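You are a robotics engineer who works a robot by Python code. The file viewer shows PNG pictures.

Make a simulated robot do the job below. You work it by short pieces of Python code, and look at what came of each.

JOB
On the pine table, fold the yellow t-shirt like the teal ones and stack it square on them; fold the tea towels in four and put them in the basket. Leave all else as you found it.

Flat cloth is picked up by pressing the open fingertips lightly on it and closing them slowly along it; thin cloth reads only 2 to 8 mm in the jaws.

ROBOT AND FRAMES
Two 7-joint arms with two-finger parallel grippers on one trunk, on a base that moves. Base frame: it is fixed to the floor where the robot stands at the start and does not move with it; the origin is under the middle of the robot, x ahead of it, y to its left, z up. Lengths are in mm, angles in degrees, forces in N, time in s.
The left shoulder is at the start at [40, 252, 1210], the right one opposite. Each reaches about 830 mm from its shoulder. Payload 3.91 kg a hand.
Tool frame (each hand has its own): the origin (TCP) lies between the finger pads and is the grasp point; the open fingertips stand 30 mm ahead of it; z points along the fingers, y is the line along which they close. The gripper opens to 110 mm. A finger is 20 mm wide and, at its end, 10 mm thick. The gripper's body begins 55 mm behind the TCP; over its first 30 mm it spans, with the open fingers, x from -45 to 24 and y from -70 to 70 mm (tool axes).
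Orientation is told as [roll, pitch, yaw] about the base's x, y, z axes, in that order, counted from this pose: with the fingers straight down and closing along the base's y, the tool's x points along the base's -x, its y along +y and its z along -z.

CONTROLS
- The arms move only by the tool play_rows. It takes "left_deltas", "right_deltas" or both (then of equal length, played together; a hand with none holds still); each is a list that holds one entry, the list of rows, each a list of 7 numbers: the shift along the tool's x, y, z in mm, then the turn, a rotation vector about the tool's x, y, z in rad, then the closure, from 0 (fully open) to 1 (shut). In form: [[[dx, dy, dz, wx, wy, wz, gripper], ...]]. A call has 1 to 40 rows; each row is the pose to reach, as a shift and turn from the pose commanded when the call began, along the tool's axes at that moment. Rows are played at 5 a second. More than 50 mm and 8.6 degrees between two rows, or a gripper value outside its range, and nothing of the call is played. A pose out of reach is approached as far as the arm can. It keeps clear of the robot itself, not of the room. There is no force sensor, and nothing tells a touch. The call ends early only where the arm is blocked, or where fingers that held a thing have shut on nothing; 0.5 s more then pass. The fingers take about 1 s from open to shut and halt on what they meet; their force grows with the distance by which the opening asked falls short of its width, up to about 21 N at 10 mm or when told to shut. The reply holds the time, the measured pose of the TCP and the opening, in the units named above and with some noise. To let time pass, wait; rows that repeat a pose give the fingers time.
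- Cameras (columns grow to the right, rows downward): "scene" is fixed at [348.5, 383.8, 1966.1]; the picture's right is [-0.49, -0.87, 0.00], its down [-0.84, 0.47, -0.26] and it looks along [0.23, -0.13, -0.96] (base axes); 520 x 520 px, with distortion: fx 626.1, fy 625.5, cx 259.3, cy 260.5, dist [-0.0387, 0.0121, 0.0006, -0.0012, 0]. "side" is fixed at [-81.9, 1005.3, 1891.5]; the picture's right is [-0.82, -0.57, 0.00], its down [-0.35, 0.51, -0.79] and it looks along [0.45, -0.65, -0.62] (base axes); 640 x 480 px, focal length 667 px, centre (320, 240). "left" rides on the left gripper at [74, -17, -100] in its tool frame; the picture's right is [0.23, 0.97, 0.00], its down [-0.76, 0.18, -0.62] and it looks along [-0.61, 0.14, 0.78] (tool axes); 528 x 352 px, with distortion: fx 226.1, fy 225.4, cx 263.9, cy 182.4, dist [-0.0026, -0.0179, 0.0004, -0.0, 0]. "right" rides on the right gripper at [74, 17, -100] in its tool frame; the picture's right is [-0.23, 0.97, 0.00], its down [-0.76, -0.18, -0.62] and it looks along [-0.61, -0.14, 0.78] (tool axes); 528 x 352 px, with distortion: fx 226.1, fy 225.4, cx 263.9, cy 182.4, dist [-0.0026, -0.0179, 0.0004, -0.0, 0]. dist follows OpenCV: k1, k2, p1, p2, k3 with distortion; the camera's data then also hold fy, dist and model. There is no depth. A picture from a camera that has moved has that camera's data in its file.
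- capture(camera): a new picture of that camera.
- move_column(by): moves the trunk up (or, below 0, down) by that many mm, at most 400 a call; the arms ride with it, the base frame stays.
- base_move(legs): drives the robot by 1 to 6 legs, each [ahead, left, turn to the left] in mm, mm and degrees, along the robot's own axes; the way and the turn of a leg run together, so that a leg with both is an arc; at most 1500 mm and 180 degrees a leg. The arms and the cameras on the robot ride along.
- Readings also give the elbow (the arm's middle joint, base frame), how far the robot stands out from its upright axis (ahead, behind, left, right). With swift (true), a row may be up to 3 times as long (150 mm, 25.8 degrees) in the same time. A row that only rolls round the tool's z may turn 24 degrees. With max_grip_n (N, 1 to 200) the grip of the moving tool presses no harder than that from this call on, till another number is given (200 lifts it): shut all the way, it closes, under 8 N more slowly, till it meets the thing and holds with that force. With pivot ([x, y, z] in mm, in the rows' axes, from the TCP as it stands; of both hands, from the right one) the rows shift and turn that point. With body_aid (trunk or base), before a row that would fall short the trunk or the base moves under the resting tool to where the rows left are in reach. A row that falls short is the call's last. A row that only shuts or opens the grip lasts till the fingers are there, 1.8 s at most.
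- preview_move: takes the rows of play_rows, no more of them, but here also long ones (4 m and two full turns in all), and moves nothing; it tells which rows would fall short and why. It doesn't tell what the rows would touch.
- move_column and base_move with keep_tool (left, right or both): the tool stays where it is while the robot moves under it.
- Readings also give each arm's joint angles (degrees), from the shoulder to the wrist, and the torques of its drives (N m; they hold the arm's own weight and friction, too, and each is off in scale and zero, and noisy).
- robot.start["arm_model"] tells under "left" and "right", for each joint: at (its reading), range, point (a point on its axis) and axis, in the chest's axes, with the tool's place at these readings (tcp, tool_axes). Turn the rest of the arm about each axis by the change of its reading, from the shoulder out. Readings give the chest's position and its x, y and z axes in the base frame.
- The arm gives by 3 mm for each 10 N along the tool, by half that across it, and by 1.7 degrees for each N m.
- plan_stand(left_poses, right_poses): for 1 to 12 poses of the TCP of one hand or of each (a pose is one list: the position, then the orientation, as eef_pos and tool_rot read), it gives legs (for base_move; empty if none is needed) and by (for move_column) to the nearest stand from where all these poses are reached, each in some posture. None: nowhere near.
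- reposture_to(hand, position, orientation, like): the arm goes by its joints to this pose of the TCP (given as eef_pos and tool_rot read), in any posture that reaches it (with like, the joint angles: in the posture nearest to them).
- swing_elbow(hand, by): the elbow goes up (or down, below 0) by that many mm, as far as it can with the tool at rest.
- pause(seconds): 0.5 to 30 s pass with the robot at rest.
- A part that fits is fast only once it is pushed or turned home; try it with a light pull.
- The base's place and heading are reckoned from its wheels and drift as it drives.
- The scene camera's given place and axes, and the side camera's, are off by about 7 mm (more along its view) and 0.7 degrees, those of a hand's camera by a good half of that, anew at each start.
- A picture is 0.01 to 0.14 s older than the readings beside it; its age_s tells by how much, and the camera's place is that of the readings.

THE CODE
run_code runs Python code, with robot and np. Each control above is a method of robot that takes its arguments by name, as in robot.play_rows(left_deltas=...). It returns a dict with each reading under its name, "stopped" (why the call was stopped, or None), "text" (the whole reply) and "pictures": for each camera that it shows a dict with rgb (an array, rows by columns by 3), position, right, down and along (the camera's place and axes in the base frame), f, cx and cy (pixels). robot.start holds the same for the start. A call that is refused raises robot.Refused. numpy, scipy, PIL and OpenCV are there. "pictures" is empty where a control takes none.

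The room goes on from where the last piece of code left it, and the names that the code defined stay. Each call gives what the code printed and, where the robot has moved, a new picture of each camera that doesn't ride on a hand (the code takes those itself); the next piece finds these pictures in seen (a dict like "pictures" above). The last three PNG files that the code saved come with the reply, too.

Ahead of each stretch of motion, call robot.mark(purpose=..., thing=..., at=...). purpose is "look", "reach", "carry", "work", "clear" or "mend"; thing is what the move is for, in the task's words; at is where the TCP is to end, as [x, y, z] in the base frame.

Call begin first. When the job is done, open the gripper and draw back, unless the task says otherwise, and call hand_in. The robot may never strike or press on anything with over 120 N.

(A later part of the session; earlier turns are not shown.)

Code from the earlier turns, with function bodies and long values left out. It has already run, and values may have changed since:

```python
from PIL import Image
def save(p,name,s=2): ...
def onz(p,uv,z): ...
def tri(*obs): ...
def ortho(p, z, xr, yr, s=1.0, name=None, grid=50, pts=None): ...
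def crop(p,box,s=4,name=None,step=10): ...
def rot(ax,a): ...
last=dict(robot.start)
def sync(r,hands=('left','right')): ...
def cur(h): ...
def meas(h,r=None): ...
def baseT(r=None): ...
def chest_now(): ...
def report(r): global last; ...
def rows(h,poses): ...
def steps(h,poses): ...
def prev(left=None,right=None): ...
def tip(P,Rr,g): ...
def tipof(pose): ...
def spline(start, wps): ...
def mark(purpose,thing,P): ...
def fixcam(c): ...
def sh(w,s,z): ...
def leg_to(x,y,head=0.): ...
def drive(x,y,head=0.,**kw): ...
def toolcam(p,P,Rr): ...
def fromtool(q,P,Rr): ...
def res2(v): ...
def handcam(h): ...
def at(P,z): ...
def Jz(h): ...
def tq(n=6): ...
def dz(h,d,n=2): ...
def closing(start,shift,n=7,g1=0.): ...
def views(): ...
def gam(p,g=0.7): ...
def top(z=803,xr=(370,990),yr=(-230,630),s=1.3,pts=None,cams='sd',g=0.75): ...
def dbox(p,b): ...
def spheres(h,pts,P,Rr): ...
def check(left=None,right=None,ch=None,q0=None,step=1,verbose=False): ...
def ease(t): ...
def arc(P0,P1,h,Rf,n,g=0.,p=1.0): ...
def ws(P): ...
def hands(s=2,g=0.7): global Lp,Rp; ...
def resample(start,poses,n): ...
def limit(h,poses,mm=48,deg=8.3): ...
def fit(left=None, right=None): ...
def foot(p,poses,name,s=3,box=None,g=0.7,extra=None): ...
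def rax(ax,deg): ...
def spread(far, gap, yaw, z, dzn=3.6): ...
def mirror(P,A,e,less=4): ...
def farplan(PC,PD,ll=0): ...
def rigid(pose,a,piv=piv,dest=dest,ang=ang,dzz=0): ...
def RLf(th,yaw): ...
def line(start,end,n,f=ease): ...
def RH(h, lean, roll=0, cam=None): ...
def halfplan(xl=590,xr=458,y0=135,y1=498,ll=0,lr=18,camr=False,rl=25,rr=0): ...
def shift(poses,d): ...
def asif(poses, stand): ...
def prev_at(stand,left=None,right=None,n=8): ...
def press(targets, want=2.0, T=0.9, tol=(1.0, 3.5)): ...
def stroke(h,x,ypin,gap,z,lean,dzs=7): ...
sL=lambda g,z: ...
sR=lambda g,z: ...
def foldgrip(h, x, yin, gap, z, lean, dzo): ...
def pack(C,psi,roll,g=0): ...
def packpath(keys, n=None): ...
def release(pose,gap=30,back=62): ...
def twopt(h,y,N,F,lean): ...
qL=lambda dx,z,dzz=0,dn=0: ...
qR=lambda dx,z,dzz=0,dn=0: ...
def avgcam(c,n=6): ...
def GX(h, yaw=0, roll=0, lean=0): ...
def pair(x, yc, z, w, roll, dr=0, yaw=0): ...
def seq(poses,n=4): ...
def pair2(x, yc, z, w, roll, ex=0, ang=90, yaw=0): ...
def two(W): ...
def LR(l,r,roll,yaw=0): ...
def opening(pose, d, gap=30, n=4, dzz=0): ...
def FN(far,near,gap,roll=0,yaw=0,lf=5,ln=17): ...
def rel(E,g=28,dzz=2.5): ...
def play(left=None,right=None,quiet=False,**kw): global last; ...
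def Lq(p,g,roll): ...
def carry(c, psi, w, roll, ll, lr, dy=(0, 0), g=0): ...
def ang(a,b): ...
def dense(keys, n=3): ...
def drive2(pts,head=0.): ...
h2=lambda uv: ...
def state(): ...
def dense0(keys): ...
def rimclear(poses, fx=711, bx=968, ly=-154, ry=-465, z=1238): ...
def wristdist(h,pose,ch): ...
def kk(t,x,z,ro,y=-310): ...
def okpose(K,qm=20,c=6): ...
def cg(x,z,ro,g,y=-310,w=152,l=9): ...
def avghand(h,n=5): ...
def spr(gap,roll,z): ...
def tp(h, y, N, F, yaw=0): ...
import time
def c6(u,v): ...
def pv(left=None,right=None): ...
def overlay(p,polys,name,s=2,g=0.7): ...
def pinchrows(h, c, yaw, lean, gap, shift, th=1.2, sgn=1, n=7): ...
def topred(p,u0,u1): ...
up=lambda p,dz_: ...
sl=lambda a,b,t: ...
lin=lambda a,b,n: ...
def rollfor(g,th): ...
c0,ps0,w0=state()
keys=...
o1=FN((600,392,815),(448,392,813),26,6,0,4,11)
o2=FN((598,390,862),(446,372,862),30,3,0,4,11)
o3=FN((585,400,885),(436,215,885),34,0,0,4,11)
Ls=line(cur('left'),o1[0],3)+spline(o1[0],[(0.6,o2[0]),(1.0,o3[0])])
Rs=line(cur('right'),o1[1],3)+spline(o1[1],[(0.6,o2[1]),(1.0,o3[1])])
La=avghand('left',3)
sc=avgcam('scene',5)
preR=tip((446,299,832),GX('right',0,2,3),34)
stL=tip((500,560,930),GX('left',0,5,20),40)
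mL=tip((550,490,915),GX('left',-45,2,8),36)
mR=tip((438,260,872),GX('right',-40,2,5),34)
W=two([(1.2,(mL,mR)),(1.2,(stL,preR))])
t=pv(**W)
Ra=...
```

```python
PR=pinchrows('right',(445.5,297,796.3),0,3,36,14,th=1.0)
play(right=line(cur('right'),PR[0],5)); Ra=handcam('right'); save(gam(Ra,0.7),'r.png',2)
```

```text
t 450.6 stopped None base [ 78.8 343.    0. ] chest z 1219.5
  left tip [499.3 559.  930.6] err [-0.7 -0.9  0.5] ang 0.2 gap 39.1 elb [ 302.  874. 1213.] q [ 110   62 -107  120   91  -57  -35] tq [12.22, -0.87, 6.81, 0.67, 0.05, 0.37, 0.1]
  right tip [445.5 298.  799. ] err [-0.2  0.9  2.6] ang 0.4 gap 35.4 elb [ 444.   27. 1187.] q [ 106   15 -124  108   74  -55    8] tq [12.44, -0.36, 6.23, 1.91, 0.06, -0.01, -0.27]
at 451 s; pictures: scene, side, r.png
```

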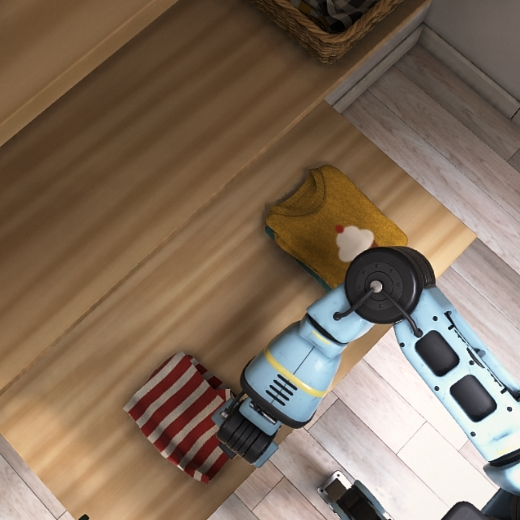

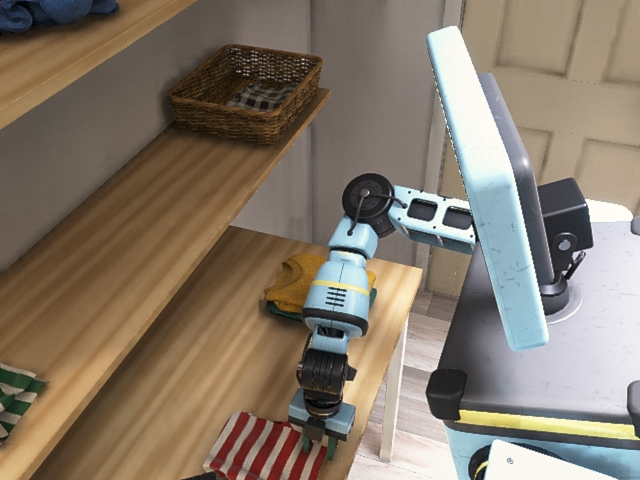

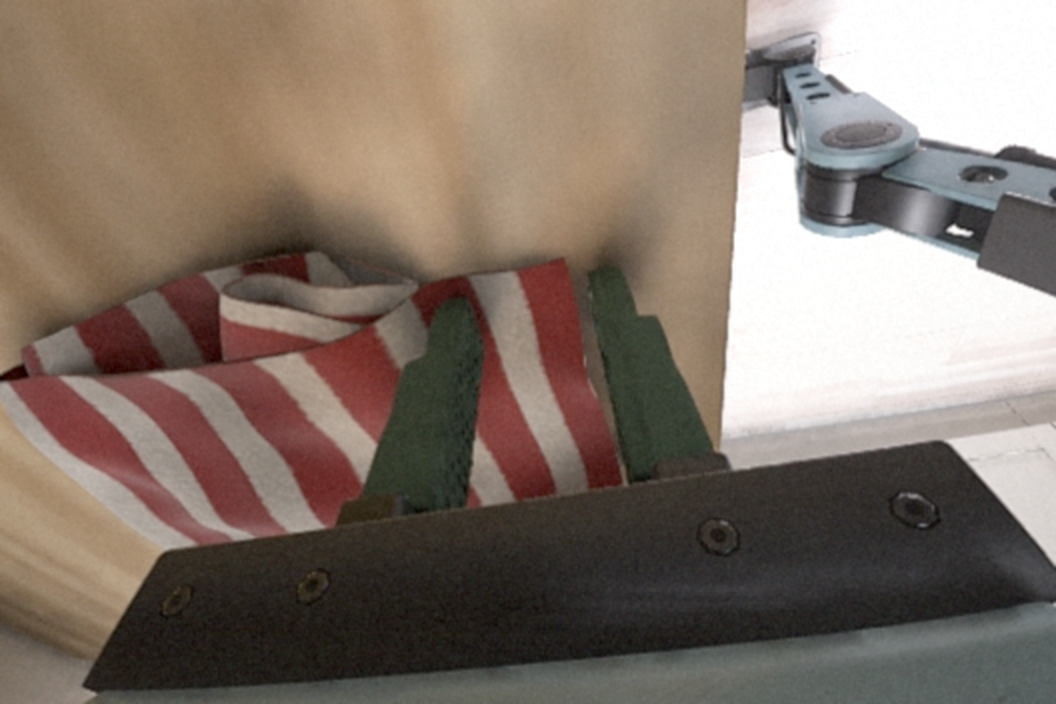

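```python
r=play(right=PR[1:]+[PR[-1]]); gp=meas('right',r)[2]
if gp>1.2 and not r['stopped']:
    mark('mend','tea towel',(490,250,1350))
    Rs=spline(cur('right'),[(0.8,tip((478,300,900),GX('right',0,4,0),0)),(1.2,tip((490,275,1110),GX('right',0,8,-3),0)),(1.4,tip((495,250,1320),GX('right',0,10,-3),0))])
    Ls=spline(cur('left'),[(1.4,tip((497,560,975),GX('left',0,5,30),50)),(2.0,tip((495,520,1060),GX('left',0,5,50),60))])
    W=fit(Ls,Rs); o=check(**W); t=pv(**W); print(t,len(W['left']))
    if 'every row' in t: play(**W)
hands()
```

```text
t 452.2 stopped None base [ 78.8 343.    0. ] chest z 1219.3
  left tip [499.3 559.1 930.5] err [-0.7 -0.8  0.4] ang 0.2 gap 39.1 elb [ 301.  874. 1212.] q [ 110   62 -107  120   91  -57  -35] tq [12.96, 0.02, 7.04, 0.97, 0.08, 0.31, 0.12]
  right tip [457.7 297.9 799.4] err [-1.7  0.8  3.1] ang 0.3 gap 3.1 elb [ 444.   28. 1188.] q [ 106   15 -124  108   72  -55    9] tq [12.91, 0.13, 6.41, 0.4, -0.23, -0.2, -0.36]
left ikerr 0.0 {'shelf': (128, 'body', 12), 'upper': (367, 'wrist', 16), 'wall': (409, 'body', 0), 'table': (201, 'body', 0), 'basket': (726, 'body', 0)} qmin [ 109.   62. -107.  119.   91.  -57.  -59.] qmax [111.  70. -95. 120. 127. -50. -36.]
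right ikerr 0.0 {'shelf': (143, 'body', 7), 'upper': (179, 'body', 16), 'wall': (425, 'body', 16), 'table': (81, 'body', 0), 'basket': (250, 'fore', 1)} qmin [ 107.   15. -124.   89.   73. -104.  -21.] qmax [153.  24. -93. 113. 122. -56.   9.]
arm-arm (209, 'body', 'wrist', 1)
every row is in reach 17
t 456.0 stopped None base [ 78.8 343.    0. ] chest z 1219.5
  left tip [ 495.2  520.  1059.9] err [ 0.1 -0.  -0.1] ang 0.3 gap 60.2 elb [ 257.  899. 1217.] q [110  71 -95 119 126 -50 -58] tq [11.78, -0.03, 7.63, 0.62, 0.42, 0.38, 0.16]
  right tip [ 494.2  250.4 1320.6] err [-0.7  0.3  0.6] ang 0.3 gap 3.1 elb [ 341.   -8. 1440.] q [ 153   22  -93   89  122 -104  -21] tq [13.08, 0.6, 7.65, -3.87, -0.1, -0.22, -0.33]
at 457 s; pictures: scene, side, l.png, r.png
```

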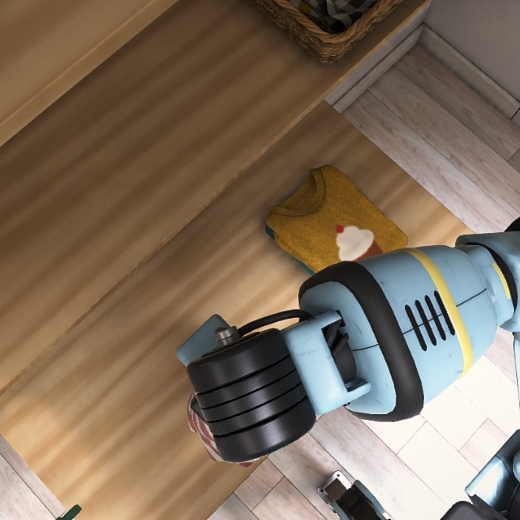

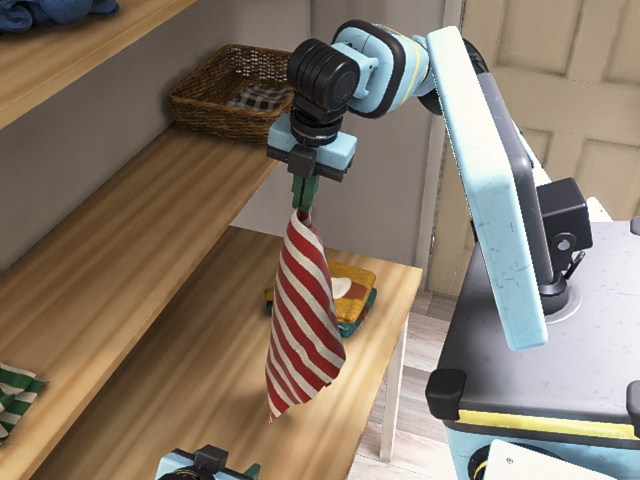

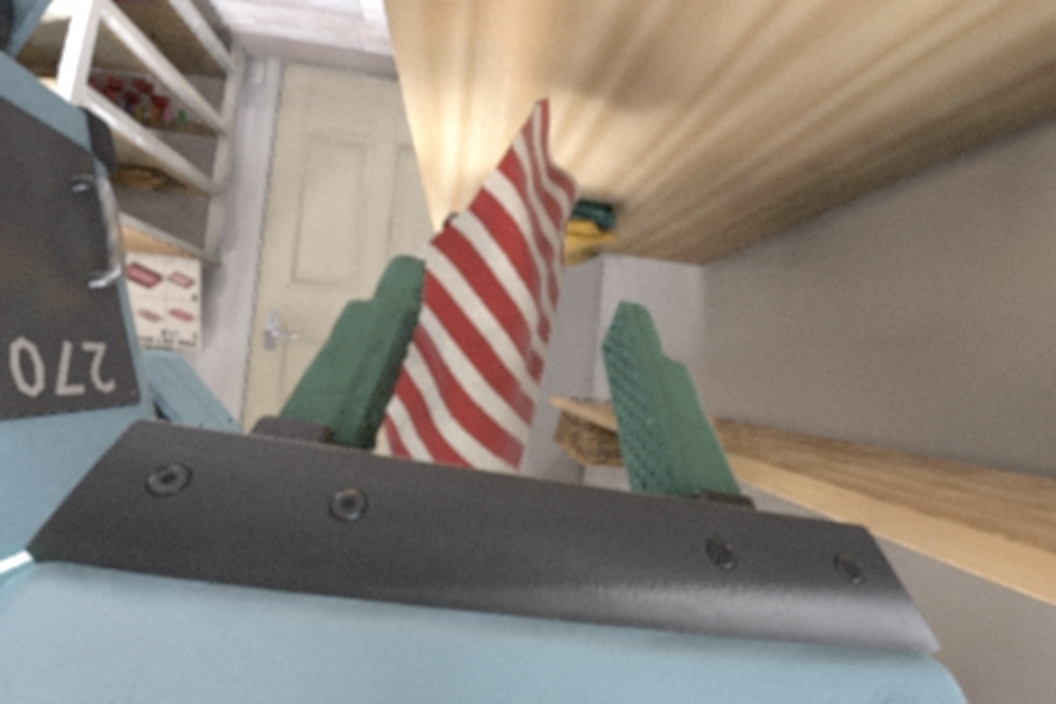

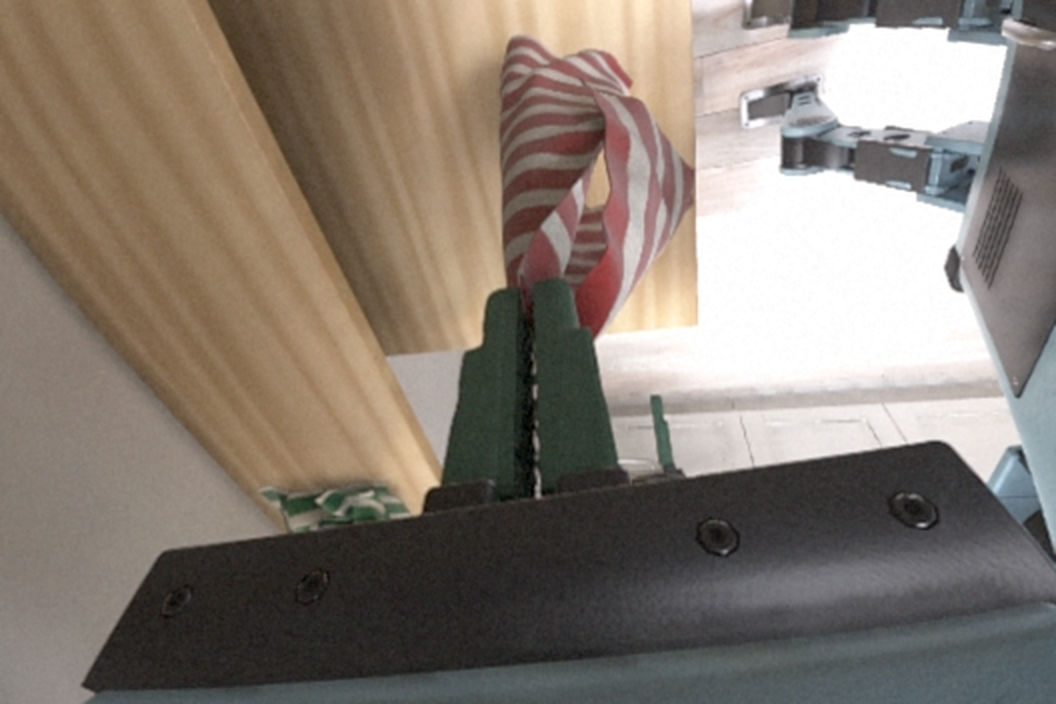

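```python
La=avghand('left',8); Ra=avghand('right',5); sd=avgcam('side',5); sc=avgcam('scene',4)
im=La['rgb'][110:190,50:115][::-1,::-1]; Image.fromarray(im).resize((780,960),Image.LANCZOS).save('p.png')
crop(gam(Ra,0.8),(235,5,365,185),6,'r.png'); crop(sd,(245,190,365,435),4,'s.png');
```

```text
at 463 s; pictures: p.png, r.png, s.png
```

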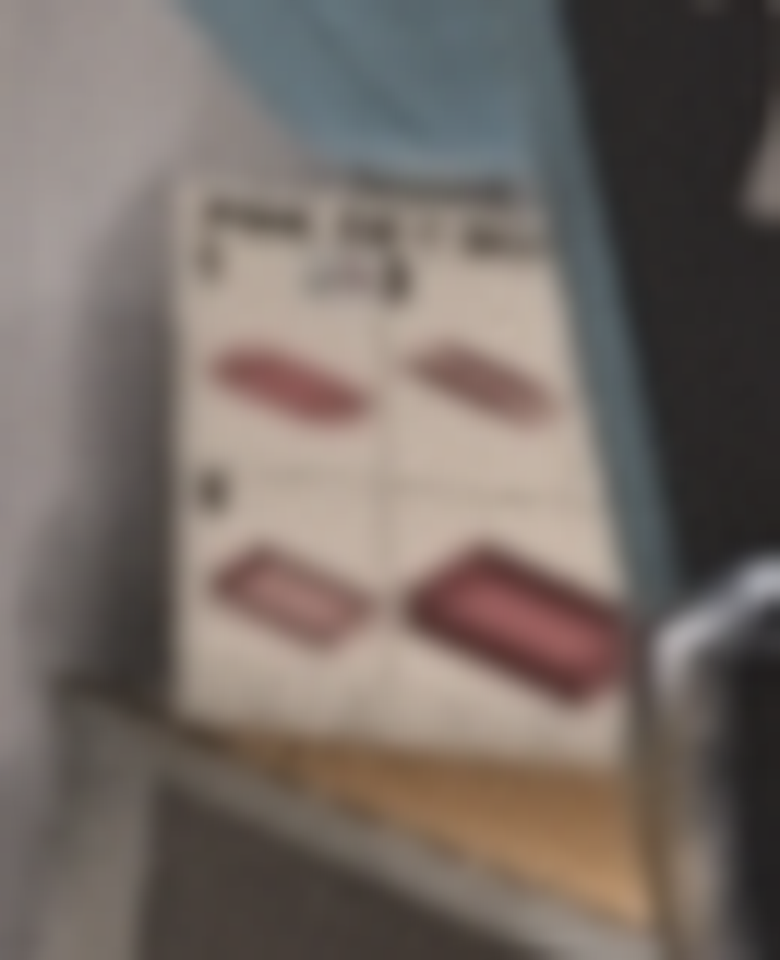

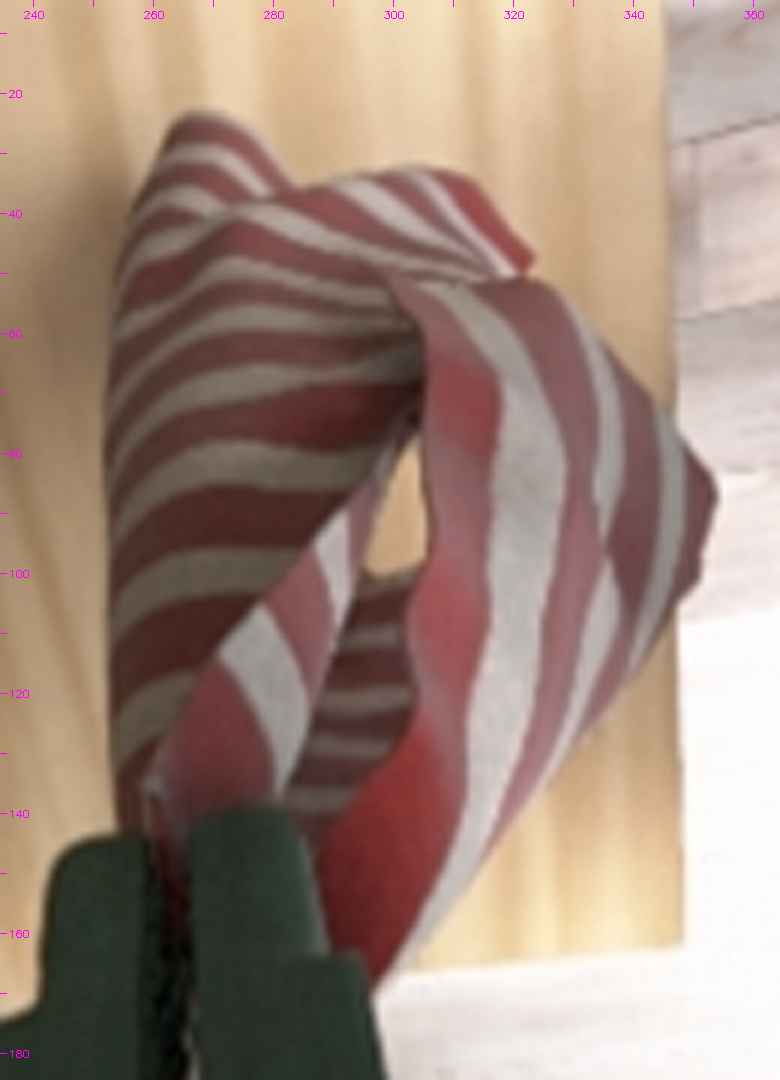

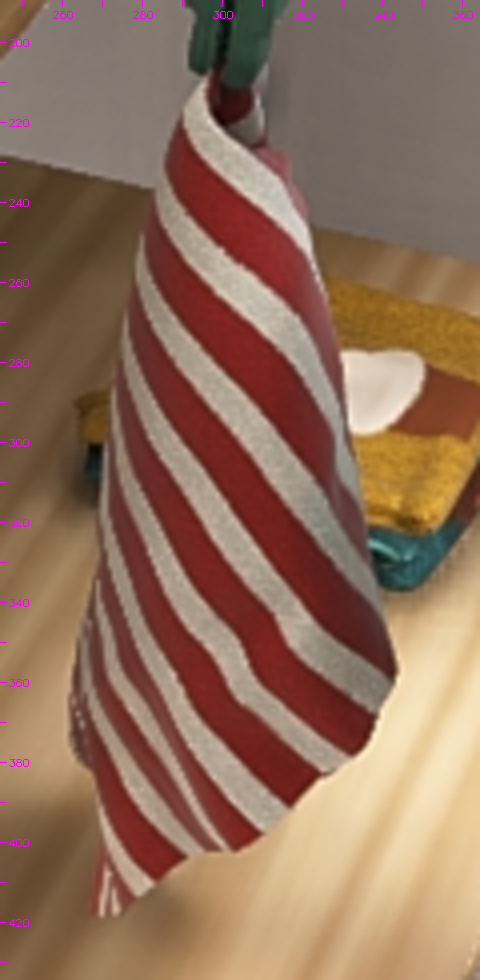

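```python
P0=tipof(meas('right',last)); print(P0,Ra['position'].round())
E=[(283,148),(295,135),(304,122),(303,105),(306,92),(305,75),(305,60),(299,49)]
for uv in E+[(311,52),(326,52),(340,68),(354,87),(323,48),(303,72),(287,95),(262,133),(270,24)]:
    print(uv,[onz(Ra,uv,z).round().astype(int).tolist()[:2] for z in (1280,1240,1200,1160,1120,1080,1040,1000,930)])
print(tri((Ra,(354,87)),(sd,(344,357))), tri((Ra,(323,48)),(La,h2((447,216)))),tri((sd,(269,419)),(La,h2((545,100)))))
save(gam(La,0.8),'l.png',2); crop(sc,(170,370,290,480),7,'c.png');
```

```text
[ 494.16011351  250.3956602  1320.5730563 ] [ 458.  181. 1445.]
(283, 148) [[491, 268], [499, 289], [507, 310], [515, 331], [522, 353], [530, 374], [538, 395], [546, 416], [560, 453]]
(295, 135) [[479, 258], [484, 277], [490, 295], [495, 314], [500, 333], [505, 351], [510, 370], [516, 389], [525, 421]]
(304, 122) [[471, 248], [474, 265], [478, 281], [481, 297], [484, 314], [487, 330], [490, 346], [494, 363], [499, 391]]
(303, 105) [[470, 235], [473, 249], [476, 262], [479, 275], [482, 288], [485, 301], [488, 315], [491, 328], [497, 351]]
(306, 92) [[467, 227], [469, 238], [472, 249], [474, 260], [476, 271], [479, 282], [481, 293], [483, 305], [487, 324]]
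(305, 75) [[467, 216], [469, 224], [471, 233], [473, 241], [475, 249], [477, 258], [479, 266], [481, 275], [485, 290]]
(305, 60) [[466, 207], [467, 213], [469, 219], [471, 226], [473, 232], [475, 238], [477, 244], [479, 251], [482, 262]]
(299, 49) [[468, 200], [471, 204], [474, 209], [476, 214], [479, 218], [481, 223], [484, 227], [486, 232], [491, 240]]
(311, 52) [[461, 203], [462, 208], [463, 214], [464, 219], [465, 224], [466, 230], [466, 235], [467, 240], [469, 250]]
(326, 52) [[452, 205], [451, 210], [450, 216], [448, 222], [447, 228], [446, 234], [444, 239], [443, 245], [441, 255]]
(340, 68) [[444, 216], [441, 224], [438, 232], [435, 241], [431, 249], [428, 258], [425, 266], [421, 274], [416, 289]]
(354, 87) [[436, 229], [431, 241], [425, 252], [420, 264], [415, 276], [409, 287], [404, 299], [399, 310], [389, 331]]
(323, 48) [[454, 202], [453, 207], [452, 212], [451, 218], [450, 223], [449, 228], [448, 233], [447, 238], [446, 247]]
(303, 72) [[468, 214], [470, 221], [472, 229], [475, 237], [477, 245], [480, 253], [482, 261], [484, 269], [489, 283]]
(287, 95) [[480, 226], [486, 238], [491, 249], [497, 260], [502, 271], [508, 282], [513, 293], [519, 304], [529, 323]]
(262, 133) [[505, 252], [516, 270], [528, 287], [539, 304], [551, 322], [562, 339], [574, 357], [585, 374], [605, 404]]
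(270, 24) [[484, 183], [490, 184], [496, 184], [503, 185], [509, 185], [515, 186], [521, 186], [528, 187], [539, 188]]
(array([ 408.1,  288.5, 1074.9]), [0.4, 0.4]) (array([448.9, 245.6, 941.8]), [2.9, 2.9]) (array([537.2, 296.9, 854.8]), [11.2, 11.2])
at 463 s; pictures: l.png, c.png
```

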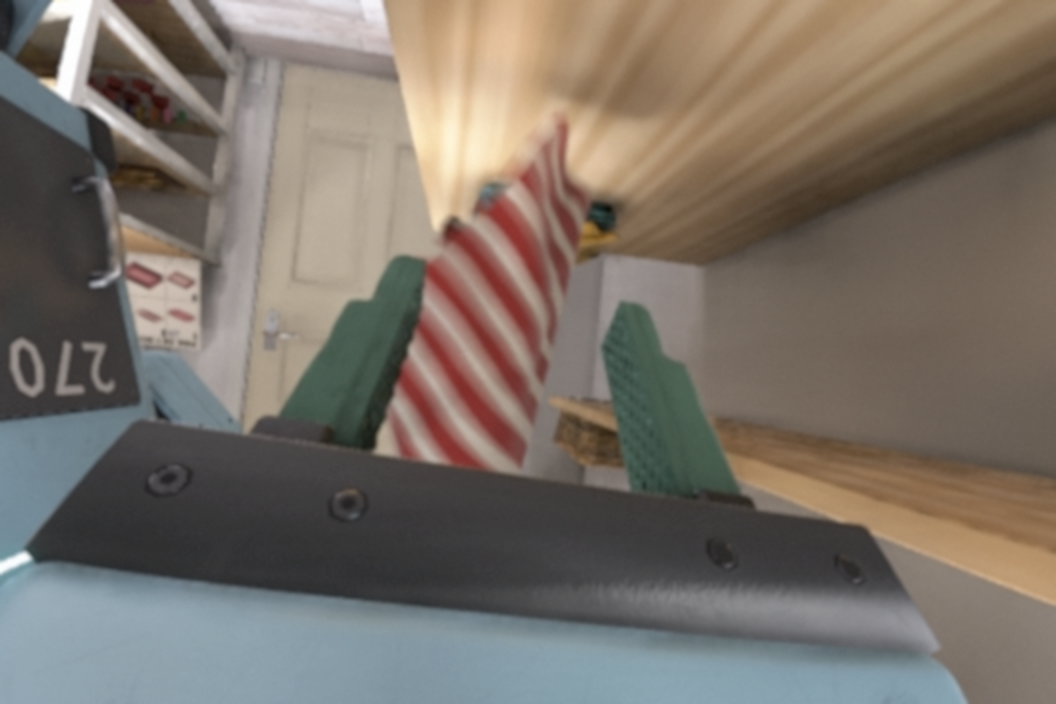

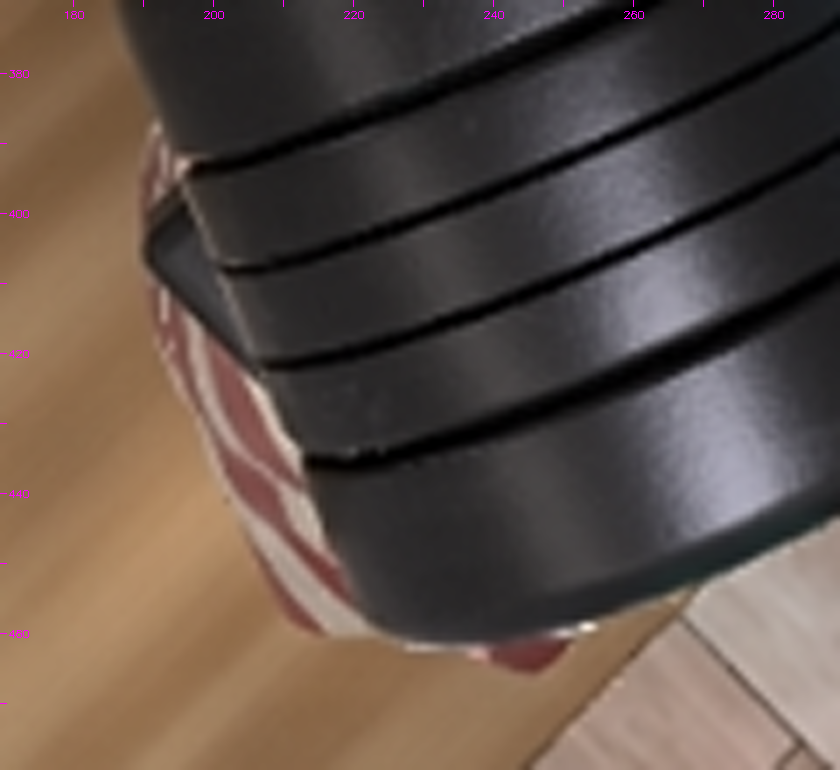

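```python
def RW(yaw,roll=8): return rot('y',-roll)@GX('right',yaw,0,0)
Rs=spline(cur('right'),[(2.0,tip((535,232,1335),RW(-90),0)),(2.0,tip((575,215,1340),RW(-180,6),0))])
Rs=fit(right=Rs)['right']; print(len(Rs),pv(right=Rs))
for yaw,le in ((75,65),(60,65),(75,50),(60,50),(45,65)):
    R_=GX('left',yaw,0,le); g=tip((603,236,1072),R_,40); p=tip(np.array((603,236,1072))-90*R_[:,2],R_,40)
    Ls=seq([cur('left'),p,g],8)[1:]
    print(yaw,le,pv(left=Ls)[:200]); o=check(Ls,[Rs[-1]]*len(Ls),q0={'left':last['left_joint angles'],'right':check(right=Rs)['qright']})
```

```text
29 every row is in reach
75 65 every row is in reach
right ikerr 0.0 {'shelf': (279, 'body', 28), 'upper': (92, 'wrist', 28), 'wall': (336, 'body', 28), 'table': (436, 'upper', 28), 'basket': (372, 'fore', 0)} qmin [ 153.   13. -128.   66.  122. -104.  -20.] qmax [165.  22. -93.  89. 143. -95. 128.]
left ikerr 0.0 {'shelf': (139, 'body', 0), 'upper': (380, 'wrist', 0), 'wall': (422, 'body', 0), 'table': (227, 'cam', 15), 'basket': (382, 'body', 15)} qmin [  95.    5.  -98.  107.   14. -106.  -40.] qmax [113.  69. -83. 140. 115. -31.  86.]
right ikerr 0.0 {'shelf': (279, 'body', 0), 'upper': (92, 'wrist', 0), 'wall': (336, 'body', 0), 'table': (436, 'upper', 15), 'basket': (385, 'body', 15)} qmin [ 165.   13. -128.   66.  143.  -95.  128.] qmax [ 165.   13. -128.   66.  143.  -95.  128.]
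arm-arm (182, 'wrist', 'upper', 7)
60 65 every row is in reach
right ikerr 0.0 {'shelf': (279, 'body', 28), 'upper': (92, 'wrist', 28), 'wall': (336, 'body', 28), 'table': (436, 'upper', 28), 'basket': (372, 'fore', 0)} qmin [ 153.   13. -128.   66.  122. -104.  -20.] qmax [165.  22. -93.  89. 143. -95. 128.]
left ikerr 0.0 {'shelf': (122, 'body', 15), 'upper': (376, 'wrist', 0), 'wall': (405, 'body', 15), 'table': (227, 'cam', 15), 'basket': (408, 'body', 15)} qmin [  94.   14. -100.  112.   17.  -85.  -44.] qmax [114.  69. -82. 137. 118. -31.  77.]
right ikerr 0.0 {'shelf': (279, 'body', 0), 'upper': (92, 'wrist', 0), 'wall': (336, 'body', 0), 'table': (436, 'upper', 15), 'basket': (385, 'body', 15)} qmin [ 165.   13. -128.   66.  143.  -95.  128.] qmax [ 165.   13. -128.   66.  143.  -95.  128.]
arm-arm (232, 'wrist', 'body', 15)
75 50 every row is in reach
right ikerr 0.0 {'shelf': (279, 'body', 28), 'upper': (92, 'wrist', 28), 'wall': (336, 'body', 28), 'table': (436, 'upper', 28), 'basket': (372, 'fore', 0)} qmin [ 153.   13. -128.   66.  122. -104.  -20.] qmax [165.  22. -93.  89. 143. -95. 128.]
left ikerr 0.0 {'shelf': (125, 'body', 15), 'upper': (327, 'fore', 7), 'wall': (408, 'body', 15), 'table': (264, 'cam', 0), 'basket': (369, 'body', 15)} qmin [111.   4. -99. 102.  43. -93. -38.] qmax [117.  68. -87. 135. 115. -36.  93.]
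right ikerr 0.0 {'shelf': (279, 'body', 0), 'upper': (92, 'wrist', 0), 'wall': (336, 'body', 0), 'table': (436, 'upper', 15), 'basket': (385, 'body', 15)} qmin [ 165.   13. -128.   66.  143.  -95.  128.] qmax [ 165.   13. -128.   66.  143.  -95.  128.]
arm-arm (154, 'wrist', 'body', 8)
60 50 every row is in reach
right ikerr 0.0 {'shelf': (279, 'body', 28), 'upper': (92, 'wrist', 28), 'wall': (336, 'body', 28), 'table': (436, 'upper', 28), 'basket': (372, 'fore', 0)} qmin [ 153.   13. -128.   66.  122. -104.  -20.] qmax [165.  22. -93.  89. 143. -95. 128.]
left ikerr 0.0 {'shelf': (106, 'body', 15), 'upper': (328, 'fore', 7), 'wall': (389, 'body', 15), 'table': (264, 'cam', 0), 'basket': (392, 'body', 15)} qmin [ 112.   11. -100.  105.   45.  -76.  -41.] qmax [118.  68. -89. 132. 117. -36.  80.]
right ikerr 0.0 {'shelf': (279, 'body', 0), 'upper': (92, 'wrist', 0), 'wall': (336, 'body', 0), 'table': (436, 'upper', 15), 'basket': (385, 'body', 15)} qmin [ 165.   13. -128.   66.  143.  -95.  128.] qmax [ 165.   13. -128.   66.  143.  -95.  128.]
arm-arm (168, 'wrist', 'body', 9)
45 65 every row is in reach
right ikerr 0.0 {'shelf': (279, 'body', 28), 'upper': (92, 'wrist', 28), 'wall': (336, 'body', 28), 'table': (436, 'upper', 28), 'basket': (372, 'fore', 0)} qmin [ 153.   13. -128.   66.  122. -104.  -20.] qmax [165.  22. -93.  89. 143. -95. 128.]
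left ikerr 0.0 {'shelf': (97, 'body', 15), 'upper': (372, 'wrist', 0), 'wall': (380, 'body', 15), 'table': (227, 'cam', 15), 'basket': (430, 'body', 15)} qmin [  94.   21. -101.  111.   26.  -61.  -48.] qmax [115.  68. -81. 132. 121. -28.  64.]
right ikerr 0.0 {'shelf': (279, 'body', 0), 'upper': (92, 'wrist', 0), 'wall': (336, 'body', 0), 'table': (436, 'upper', 15), 'basket': (385, 'body', 15)} qmin [ 165.   13. -128.   66.  143.  -95.  128.] qmax [ 165.   13. -128.   66.  143.  -95.  128.]
arm-arm (242, 'body', 'body', 8)
at 463 s; pictures: scene, side
```

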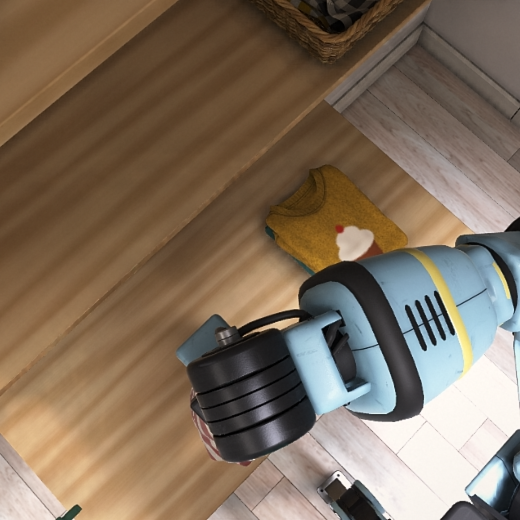

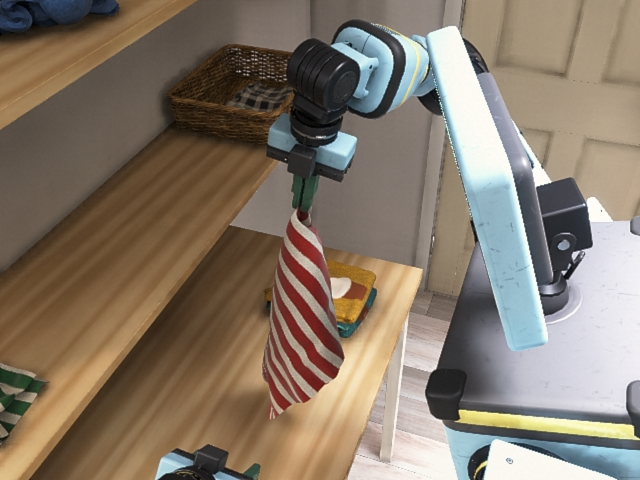

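```python
mark('mend','tea towel',(500,345,1140))
Rs=spline(cur('right'),[(2.0,tip((530,242,1330),RW(-100),0)),(2.0,tip((562,235,1335),RW(-203,6),0))])
RL=GX('left',52,0,62); viewL=tip((490,335,1128),RL,44)
Ls=spline(cur('left'),[(2.0,tip((485,450,1090),GX('left',22,2,56),52)),(2.0,viewL)])
W=fit(Ls,Rs); o=check(**W); t=pv(**W); print(t,len(W['left']))
if 'every row' in t: play(**W); time.sleep(2.0); hands()
```

```text
left ikerr 1.5 {'shelf': (129, 'body', 0), 'upper': (367, 'wrist', 0), 'wall': (412, 'body', 0), 'table': (262, 'cam', 3), 'basket': (559, 'body', 33)} qmin [ 107.   34. -101.  119.   33.  -75.  -58.] qmax [117.  71. -85. 144. 127. -30.  78.]
right ikerr 0.0 {'shelf': (280, 'body', 28), 'upper': (105, 'wrist', 33), 'wall': (356, 'body', 29), 'table': (436, 'upper', 33), 'basket': (372, 'fore', 0)} qmin [ 153.    9. -133.   69.  122. -104.  -20.] qmax [169.  22. -93.  89. 150. -91. 151.]
arm-arm (227, 'body', 'body', 33)
right hand would fall short: row 28, 29, 30, 31, 32, 33, 34 (row 28: joint 6, 7 at its end (1 is at the shoulder); short by 2.0 mm and 35.0 degrees; another posture of the arm reaches the last pose; with body_aid the robot looks for a place from which the rows are in reach) 34
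at 463 s; pictures: scene, side
```

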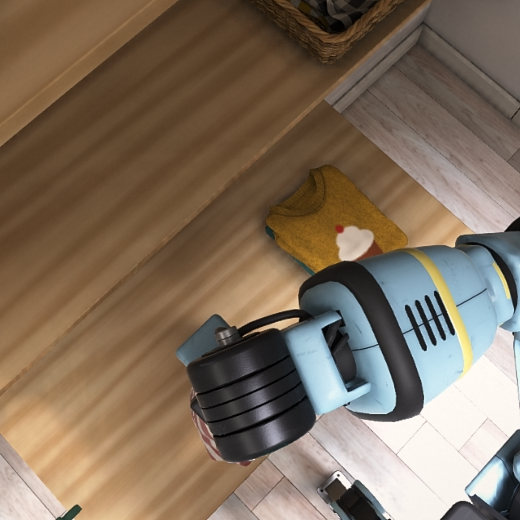

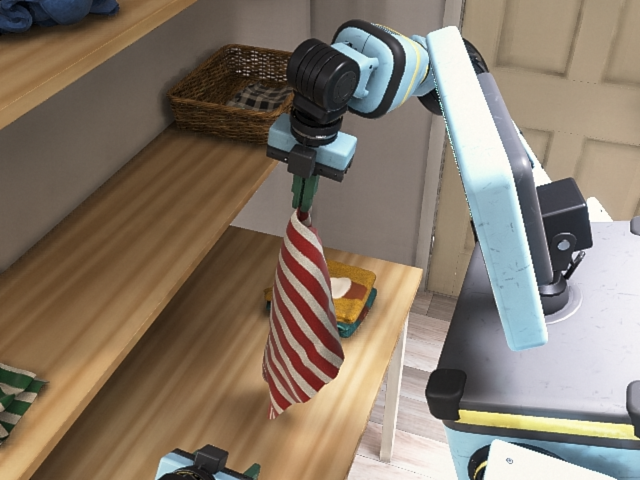

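```python
RL=GX('left',62,0,60); viewL=tip((505,312,1120),RL,44)
Ls=spline(cur('left'),[(2.0,tip((492,440,1085),GX('left',26,2,55),52)),(2.0,viewL)])
for yw in (-185,-180,-175):
    Rs=spline(cur('right'),[(2.0,tip((535,238,1325),RW(yw/2,9),0)),(2.0,tip((575,225,1325),RW(yw,8),0))])
    W=fit(Ls,Rs); t=pv(**W); print(yw,t,len(W['left']))
    if 'every row' in t: break
o=check(**W)
if 'every row' in t: play(**W); time.sleep(2.0); hands()
```

```text
-185 right hand would fall short: row 28, 29, 30 (row 28: joint 6, 7 at its end (1 is at the shoulder); short by 2.0 mm and 37.0 degrees; another posture of the arm reaches the last pose; with body_aid the robot looks for a place from which the rows are in reach) 30
-180 every row is in reach 29
left ikerr 0.0 {'shelf': (129, 'body', 0), 'upper': (367, 'wrist', 0), 'wall': (412, 'body', 0), 'table': (261, 'cam', 8), 'basket': (515, 'body', 28)} qmin [ 108.   22. -101.  119.   33.  -88.  -58.] qmax [117.  71. -87. 143. 127. -31.  87.]
right ikerr 0.0 {'shelf': (267, 'body', 28), 'upper': (101, 'wrist', 28), 'wall': (340, 'body', 28), 'table': (436, 'upper', 28), 'basket': (372, 'fore', 0)} qmin [ 153.   13. -128.   71.  122. -104.  -20.] qmax [166.  22. -93.  89. 142. -90. 131.]
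arm-arm (214, 'body', 'body', 28)
t 469.5 stopped None base [ 78.9 343.    0. ] chest z 1219.7
  left tip [ 504.6  311.5 1119.9] err [-0.4 -0.5 -0.2] ang 0.3 gap 45.2 elb [ 436.  692. 1233.] q [111  22 -90 137  33 -86  89] tq [13.48, 0.02, 6.41, -0.34, -0.92, 0.04, 0.09]
  right tip [ 574.1  225.1 1325.4] err [-0.9  0.2  0.4] ang 0.2 gap 3.1 elb [ 333.   17. 1456.] q [ 157   18 -112   71  130  -97  138] tq [13.89, 0.84, 6.63, -3.88, -0.11, -0.01, -0.33]
at 471 s; pictures: scene, side, l.png, r.png
```

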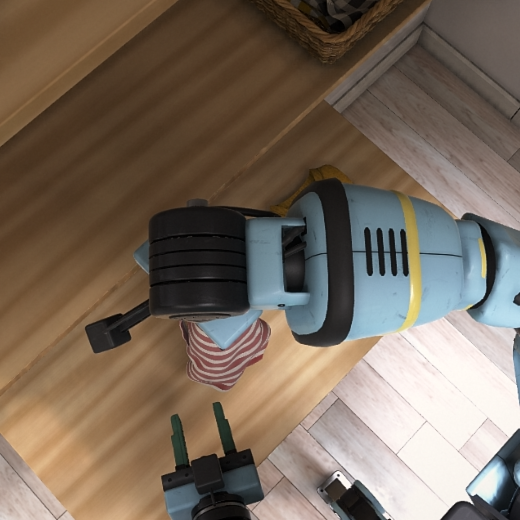

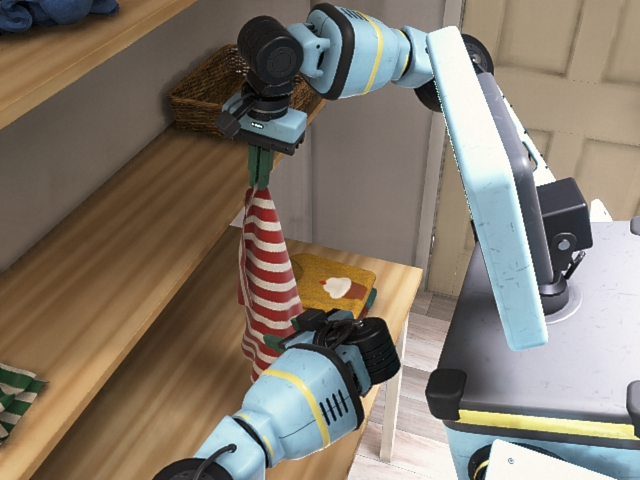

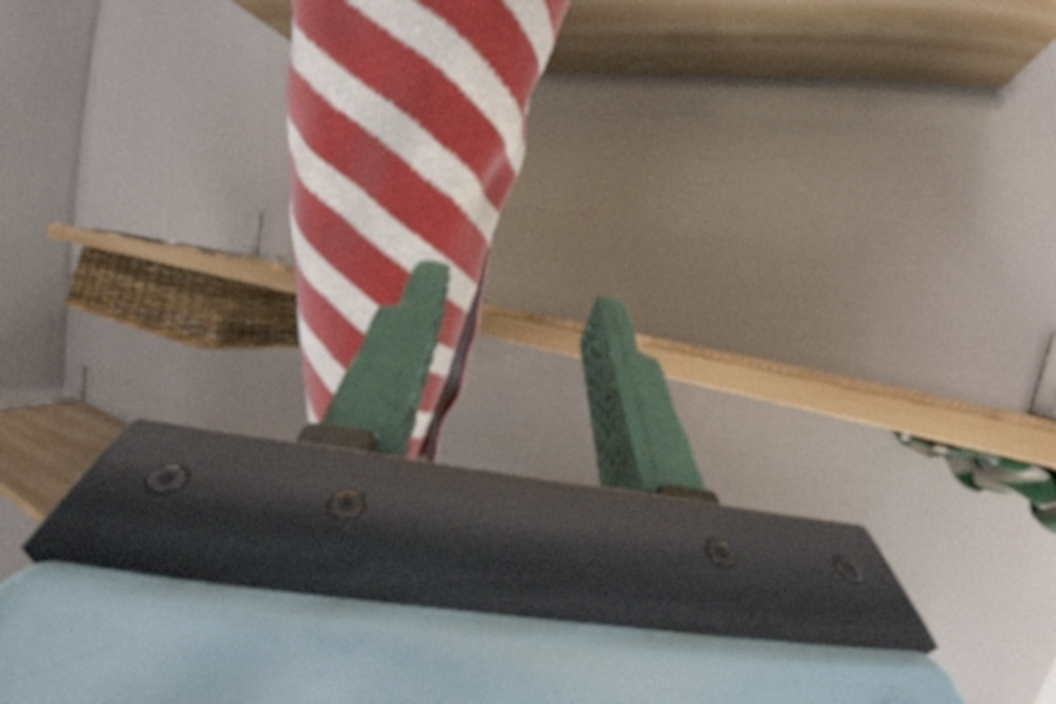

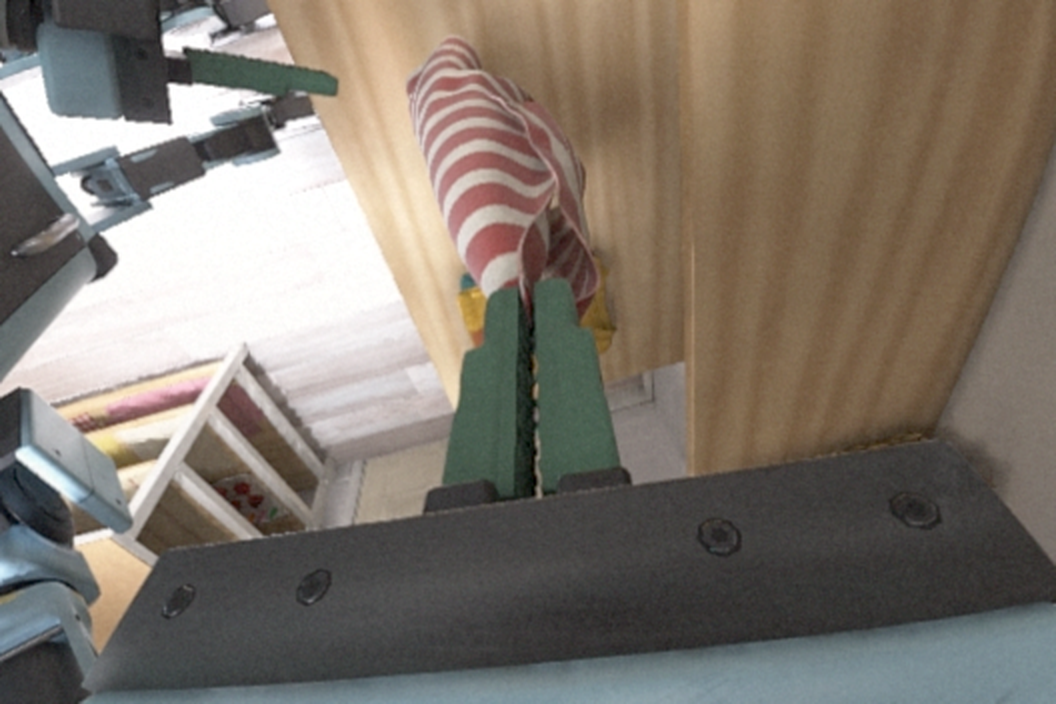

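```python
La=avghand('left',4); Ra=avghand('right',5); sd=avgcam('side',5); sc=avgcam('scene',4)
crop(gam(Ra,0.8),(190,5,320,175),7,'r.png'); crop(gam(sd,0.8),(220,165,320,400),5,'s.png'); crop(gam(La,0.8),(130,0,310,240),5,'l.png');
print(Ra['position'].round())
```

```text
[ 571.  301. 1451.]
at 471 s; pictures: r.png, s.png, l.png
```

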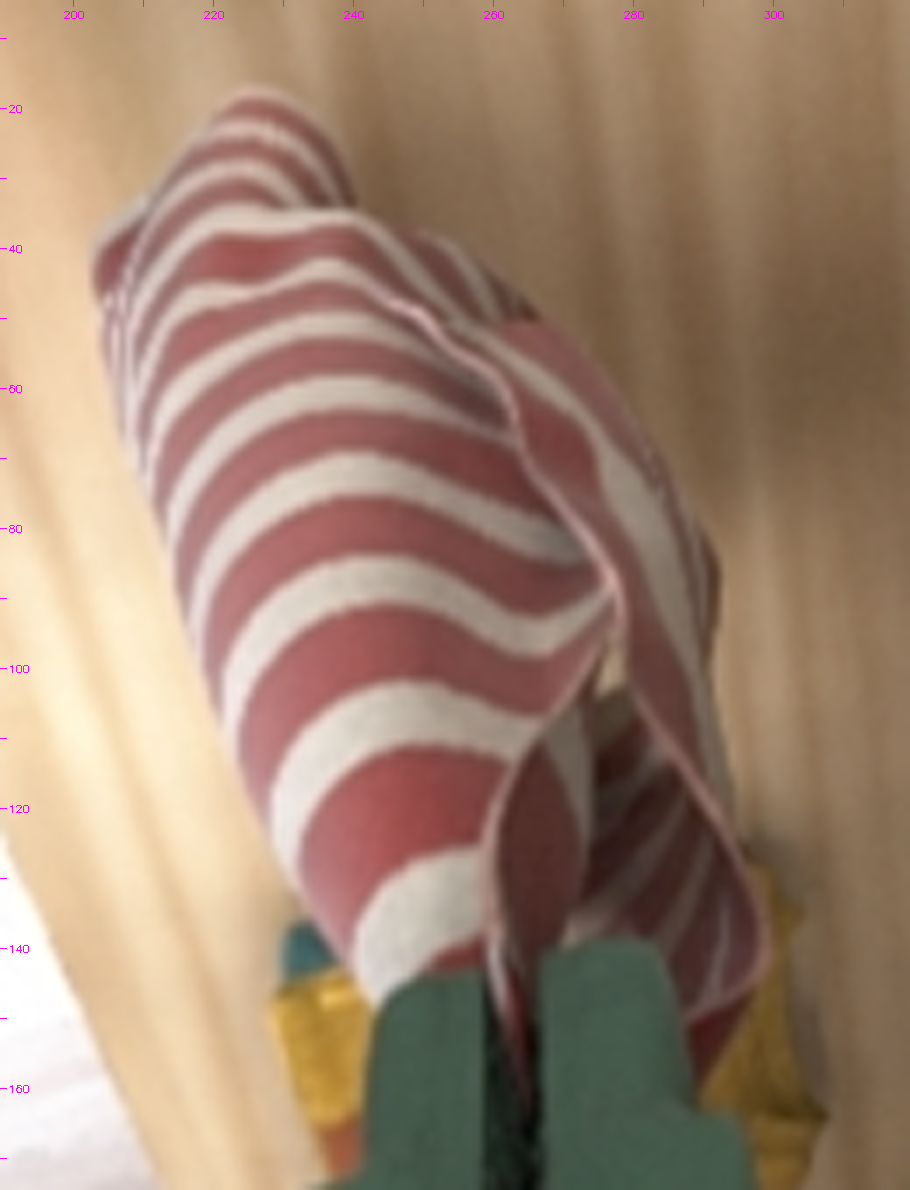

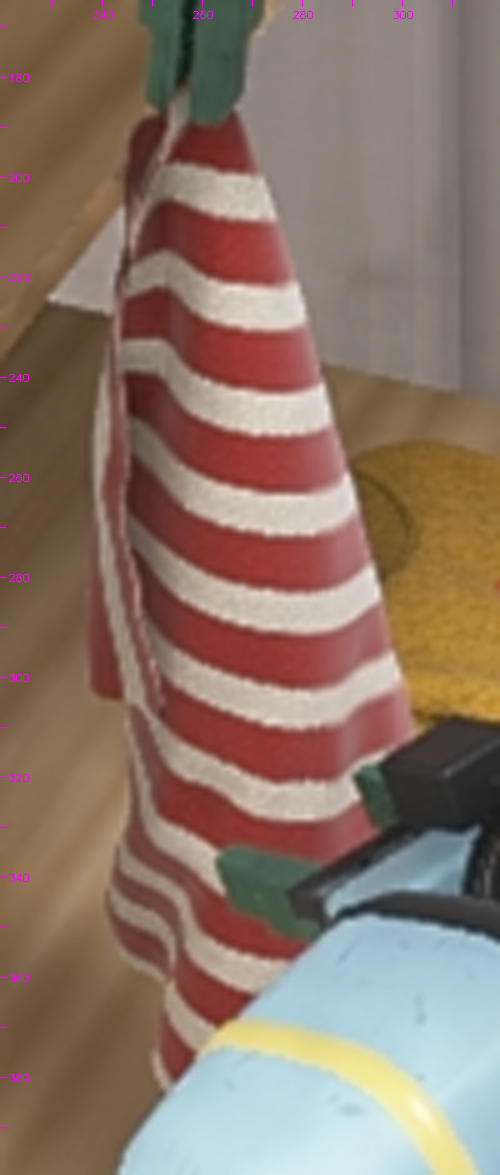

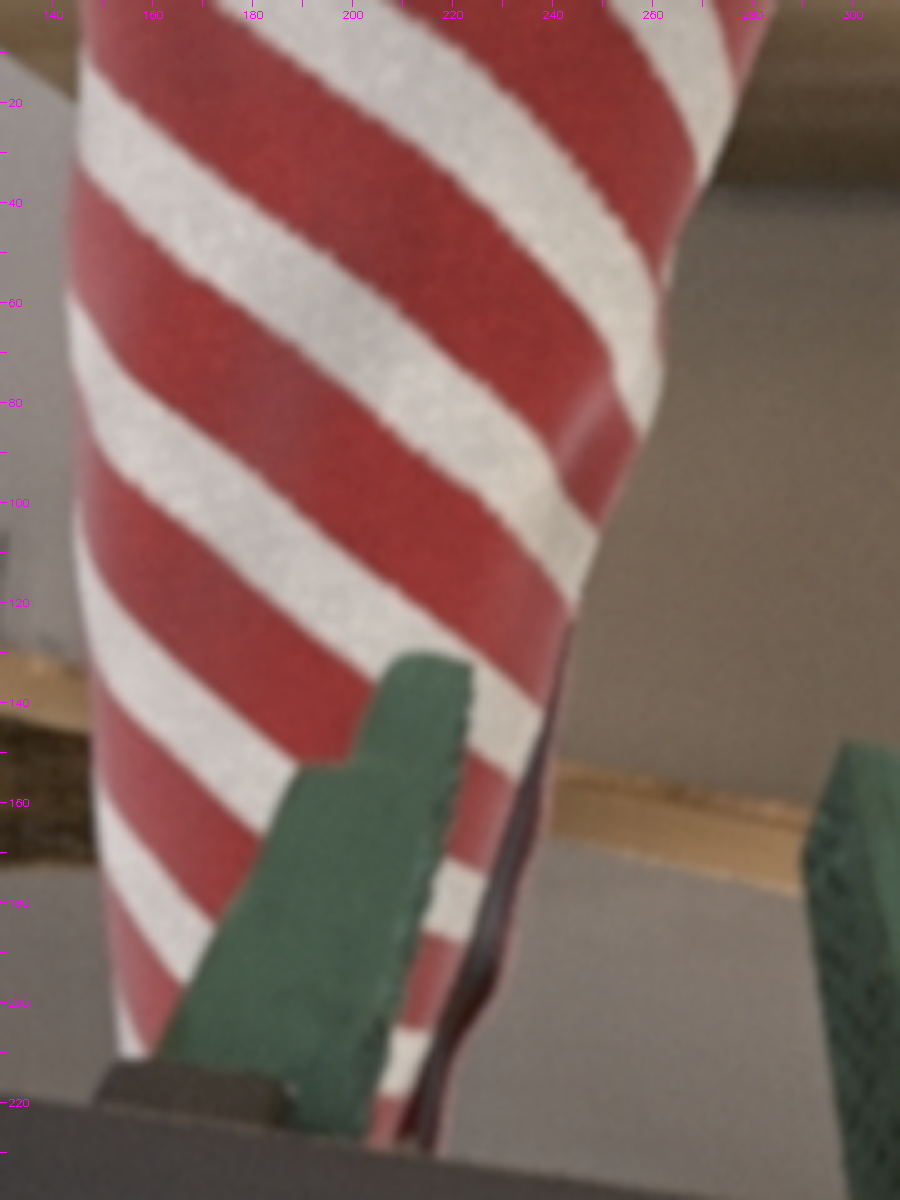

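```python
mark('mend','tea towel',(530,400,915))
Rs=spline(cur('right'),[(2.0,tip((535,222,1335),RW(-90,9),0)),(2.0,tip((500,220,1340),RW(0,10),0))])
viewL=tip((525,385,905),GX('left',0,0,60),70)
Ls=spline(cur('left'),[(1.6,tip((495,385,1040),GX('left',32,0,60),55)),(2.0,viewL)])
W=fit(Ls,Rs); t=pv(**W); print(t,len(W['left'])); o=check(**W)
if 'every row' in t: play(**W); time.sleep(2.5); hands()
```

```text
every row is in reach 29
left ikerr 0.0 {'shelf': (153, 'fore', 25), 'upper': (364, 'fore', 0), 'wall': (374, 'body', 25), 'table': (73, 'cam', 25), 'basket': (517, 'body', 0)} qmin [ 106.   23. -141.  101.   29.  -85.   40.] qmax [119.  54. -89. 142.  39.  25.  88.]
right ikerr 0.0 {'shelf': (268, 'body', 0), 'upper': (101, 'wrist', 0), 'wall': (341, 'body', 0), 'table': (436, 'upper', 28), 'basket': (340, 'fore', 28)} qmin [ 146.   18. -112.   71.  116. -111.  -22.] qmax [157.  26. -81.  88. 129. -97. 137.]
arm-arm (217, 'body', 'body', 0)
t 476.8 stopped None base [ 78.9 343.1   0. ] chest z 1219.0
  left tip [525.  384.4 905.5] err [ 0.1 -0.5  0.4] ang 0.2 gap 68.3 elb [ 408.  761. 1232.] q [ 116   33 -139  101   28   24   46] tq [16.25, -0.32, 5.81, 0.17, 0.23, 0.6, 0.09]
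  right tip [ 499.6  219.5 1340.1] err [-0.5 -0.6  0.1] ang 0.3 gap 3.1 elb [ 349.  -34. 1418.] q [ 148   27  -84   88  118 -110  -22] tq [12.59, 0.11, 7.59, -2.57, -0.09, 0.0, -0.29]
at 478 s; pictures: scene, side, l.png, r.png
```

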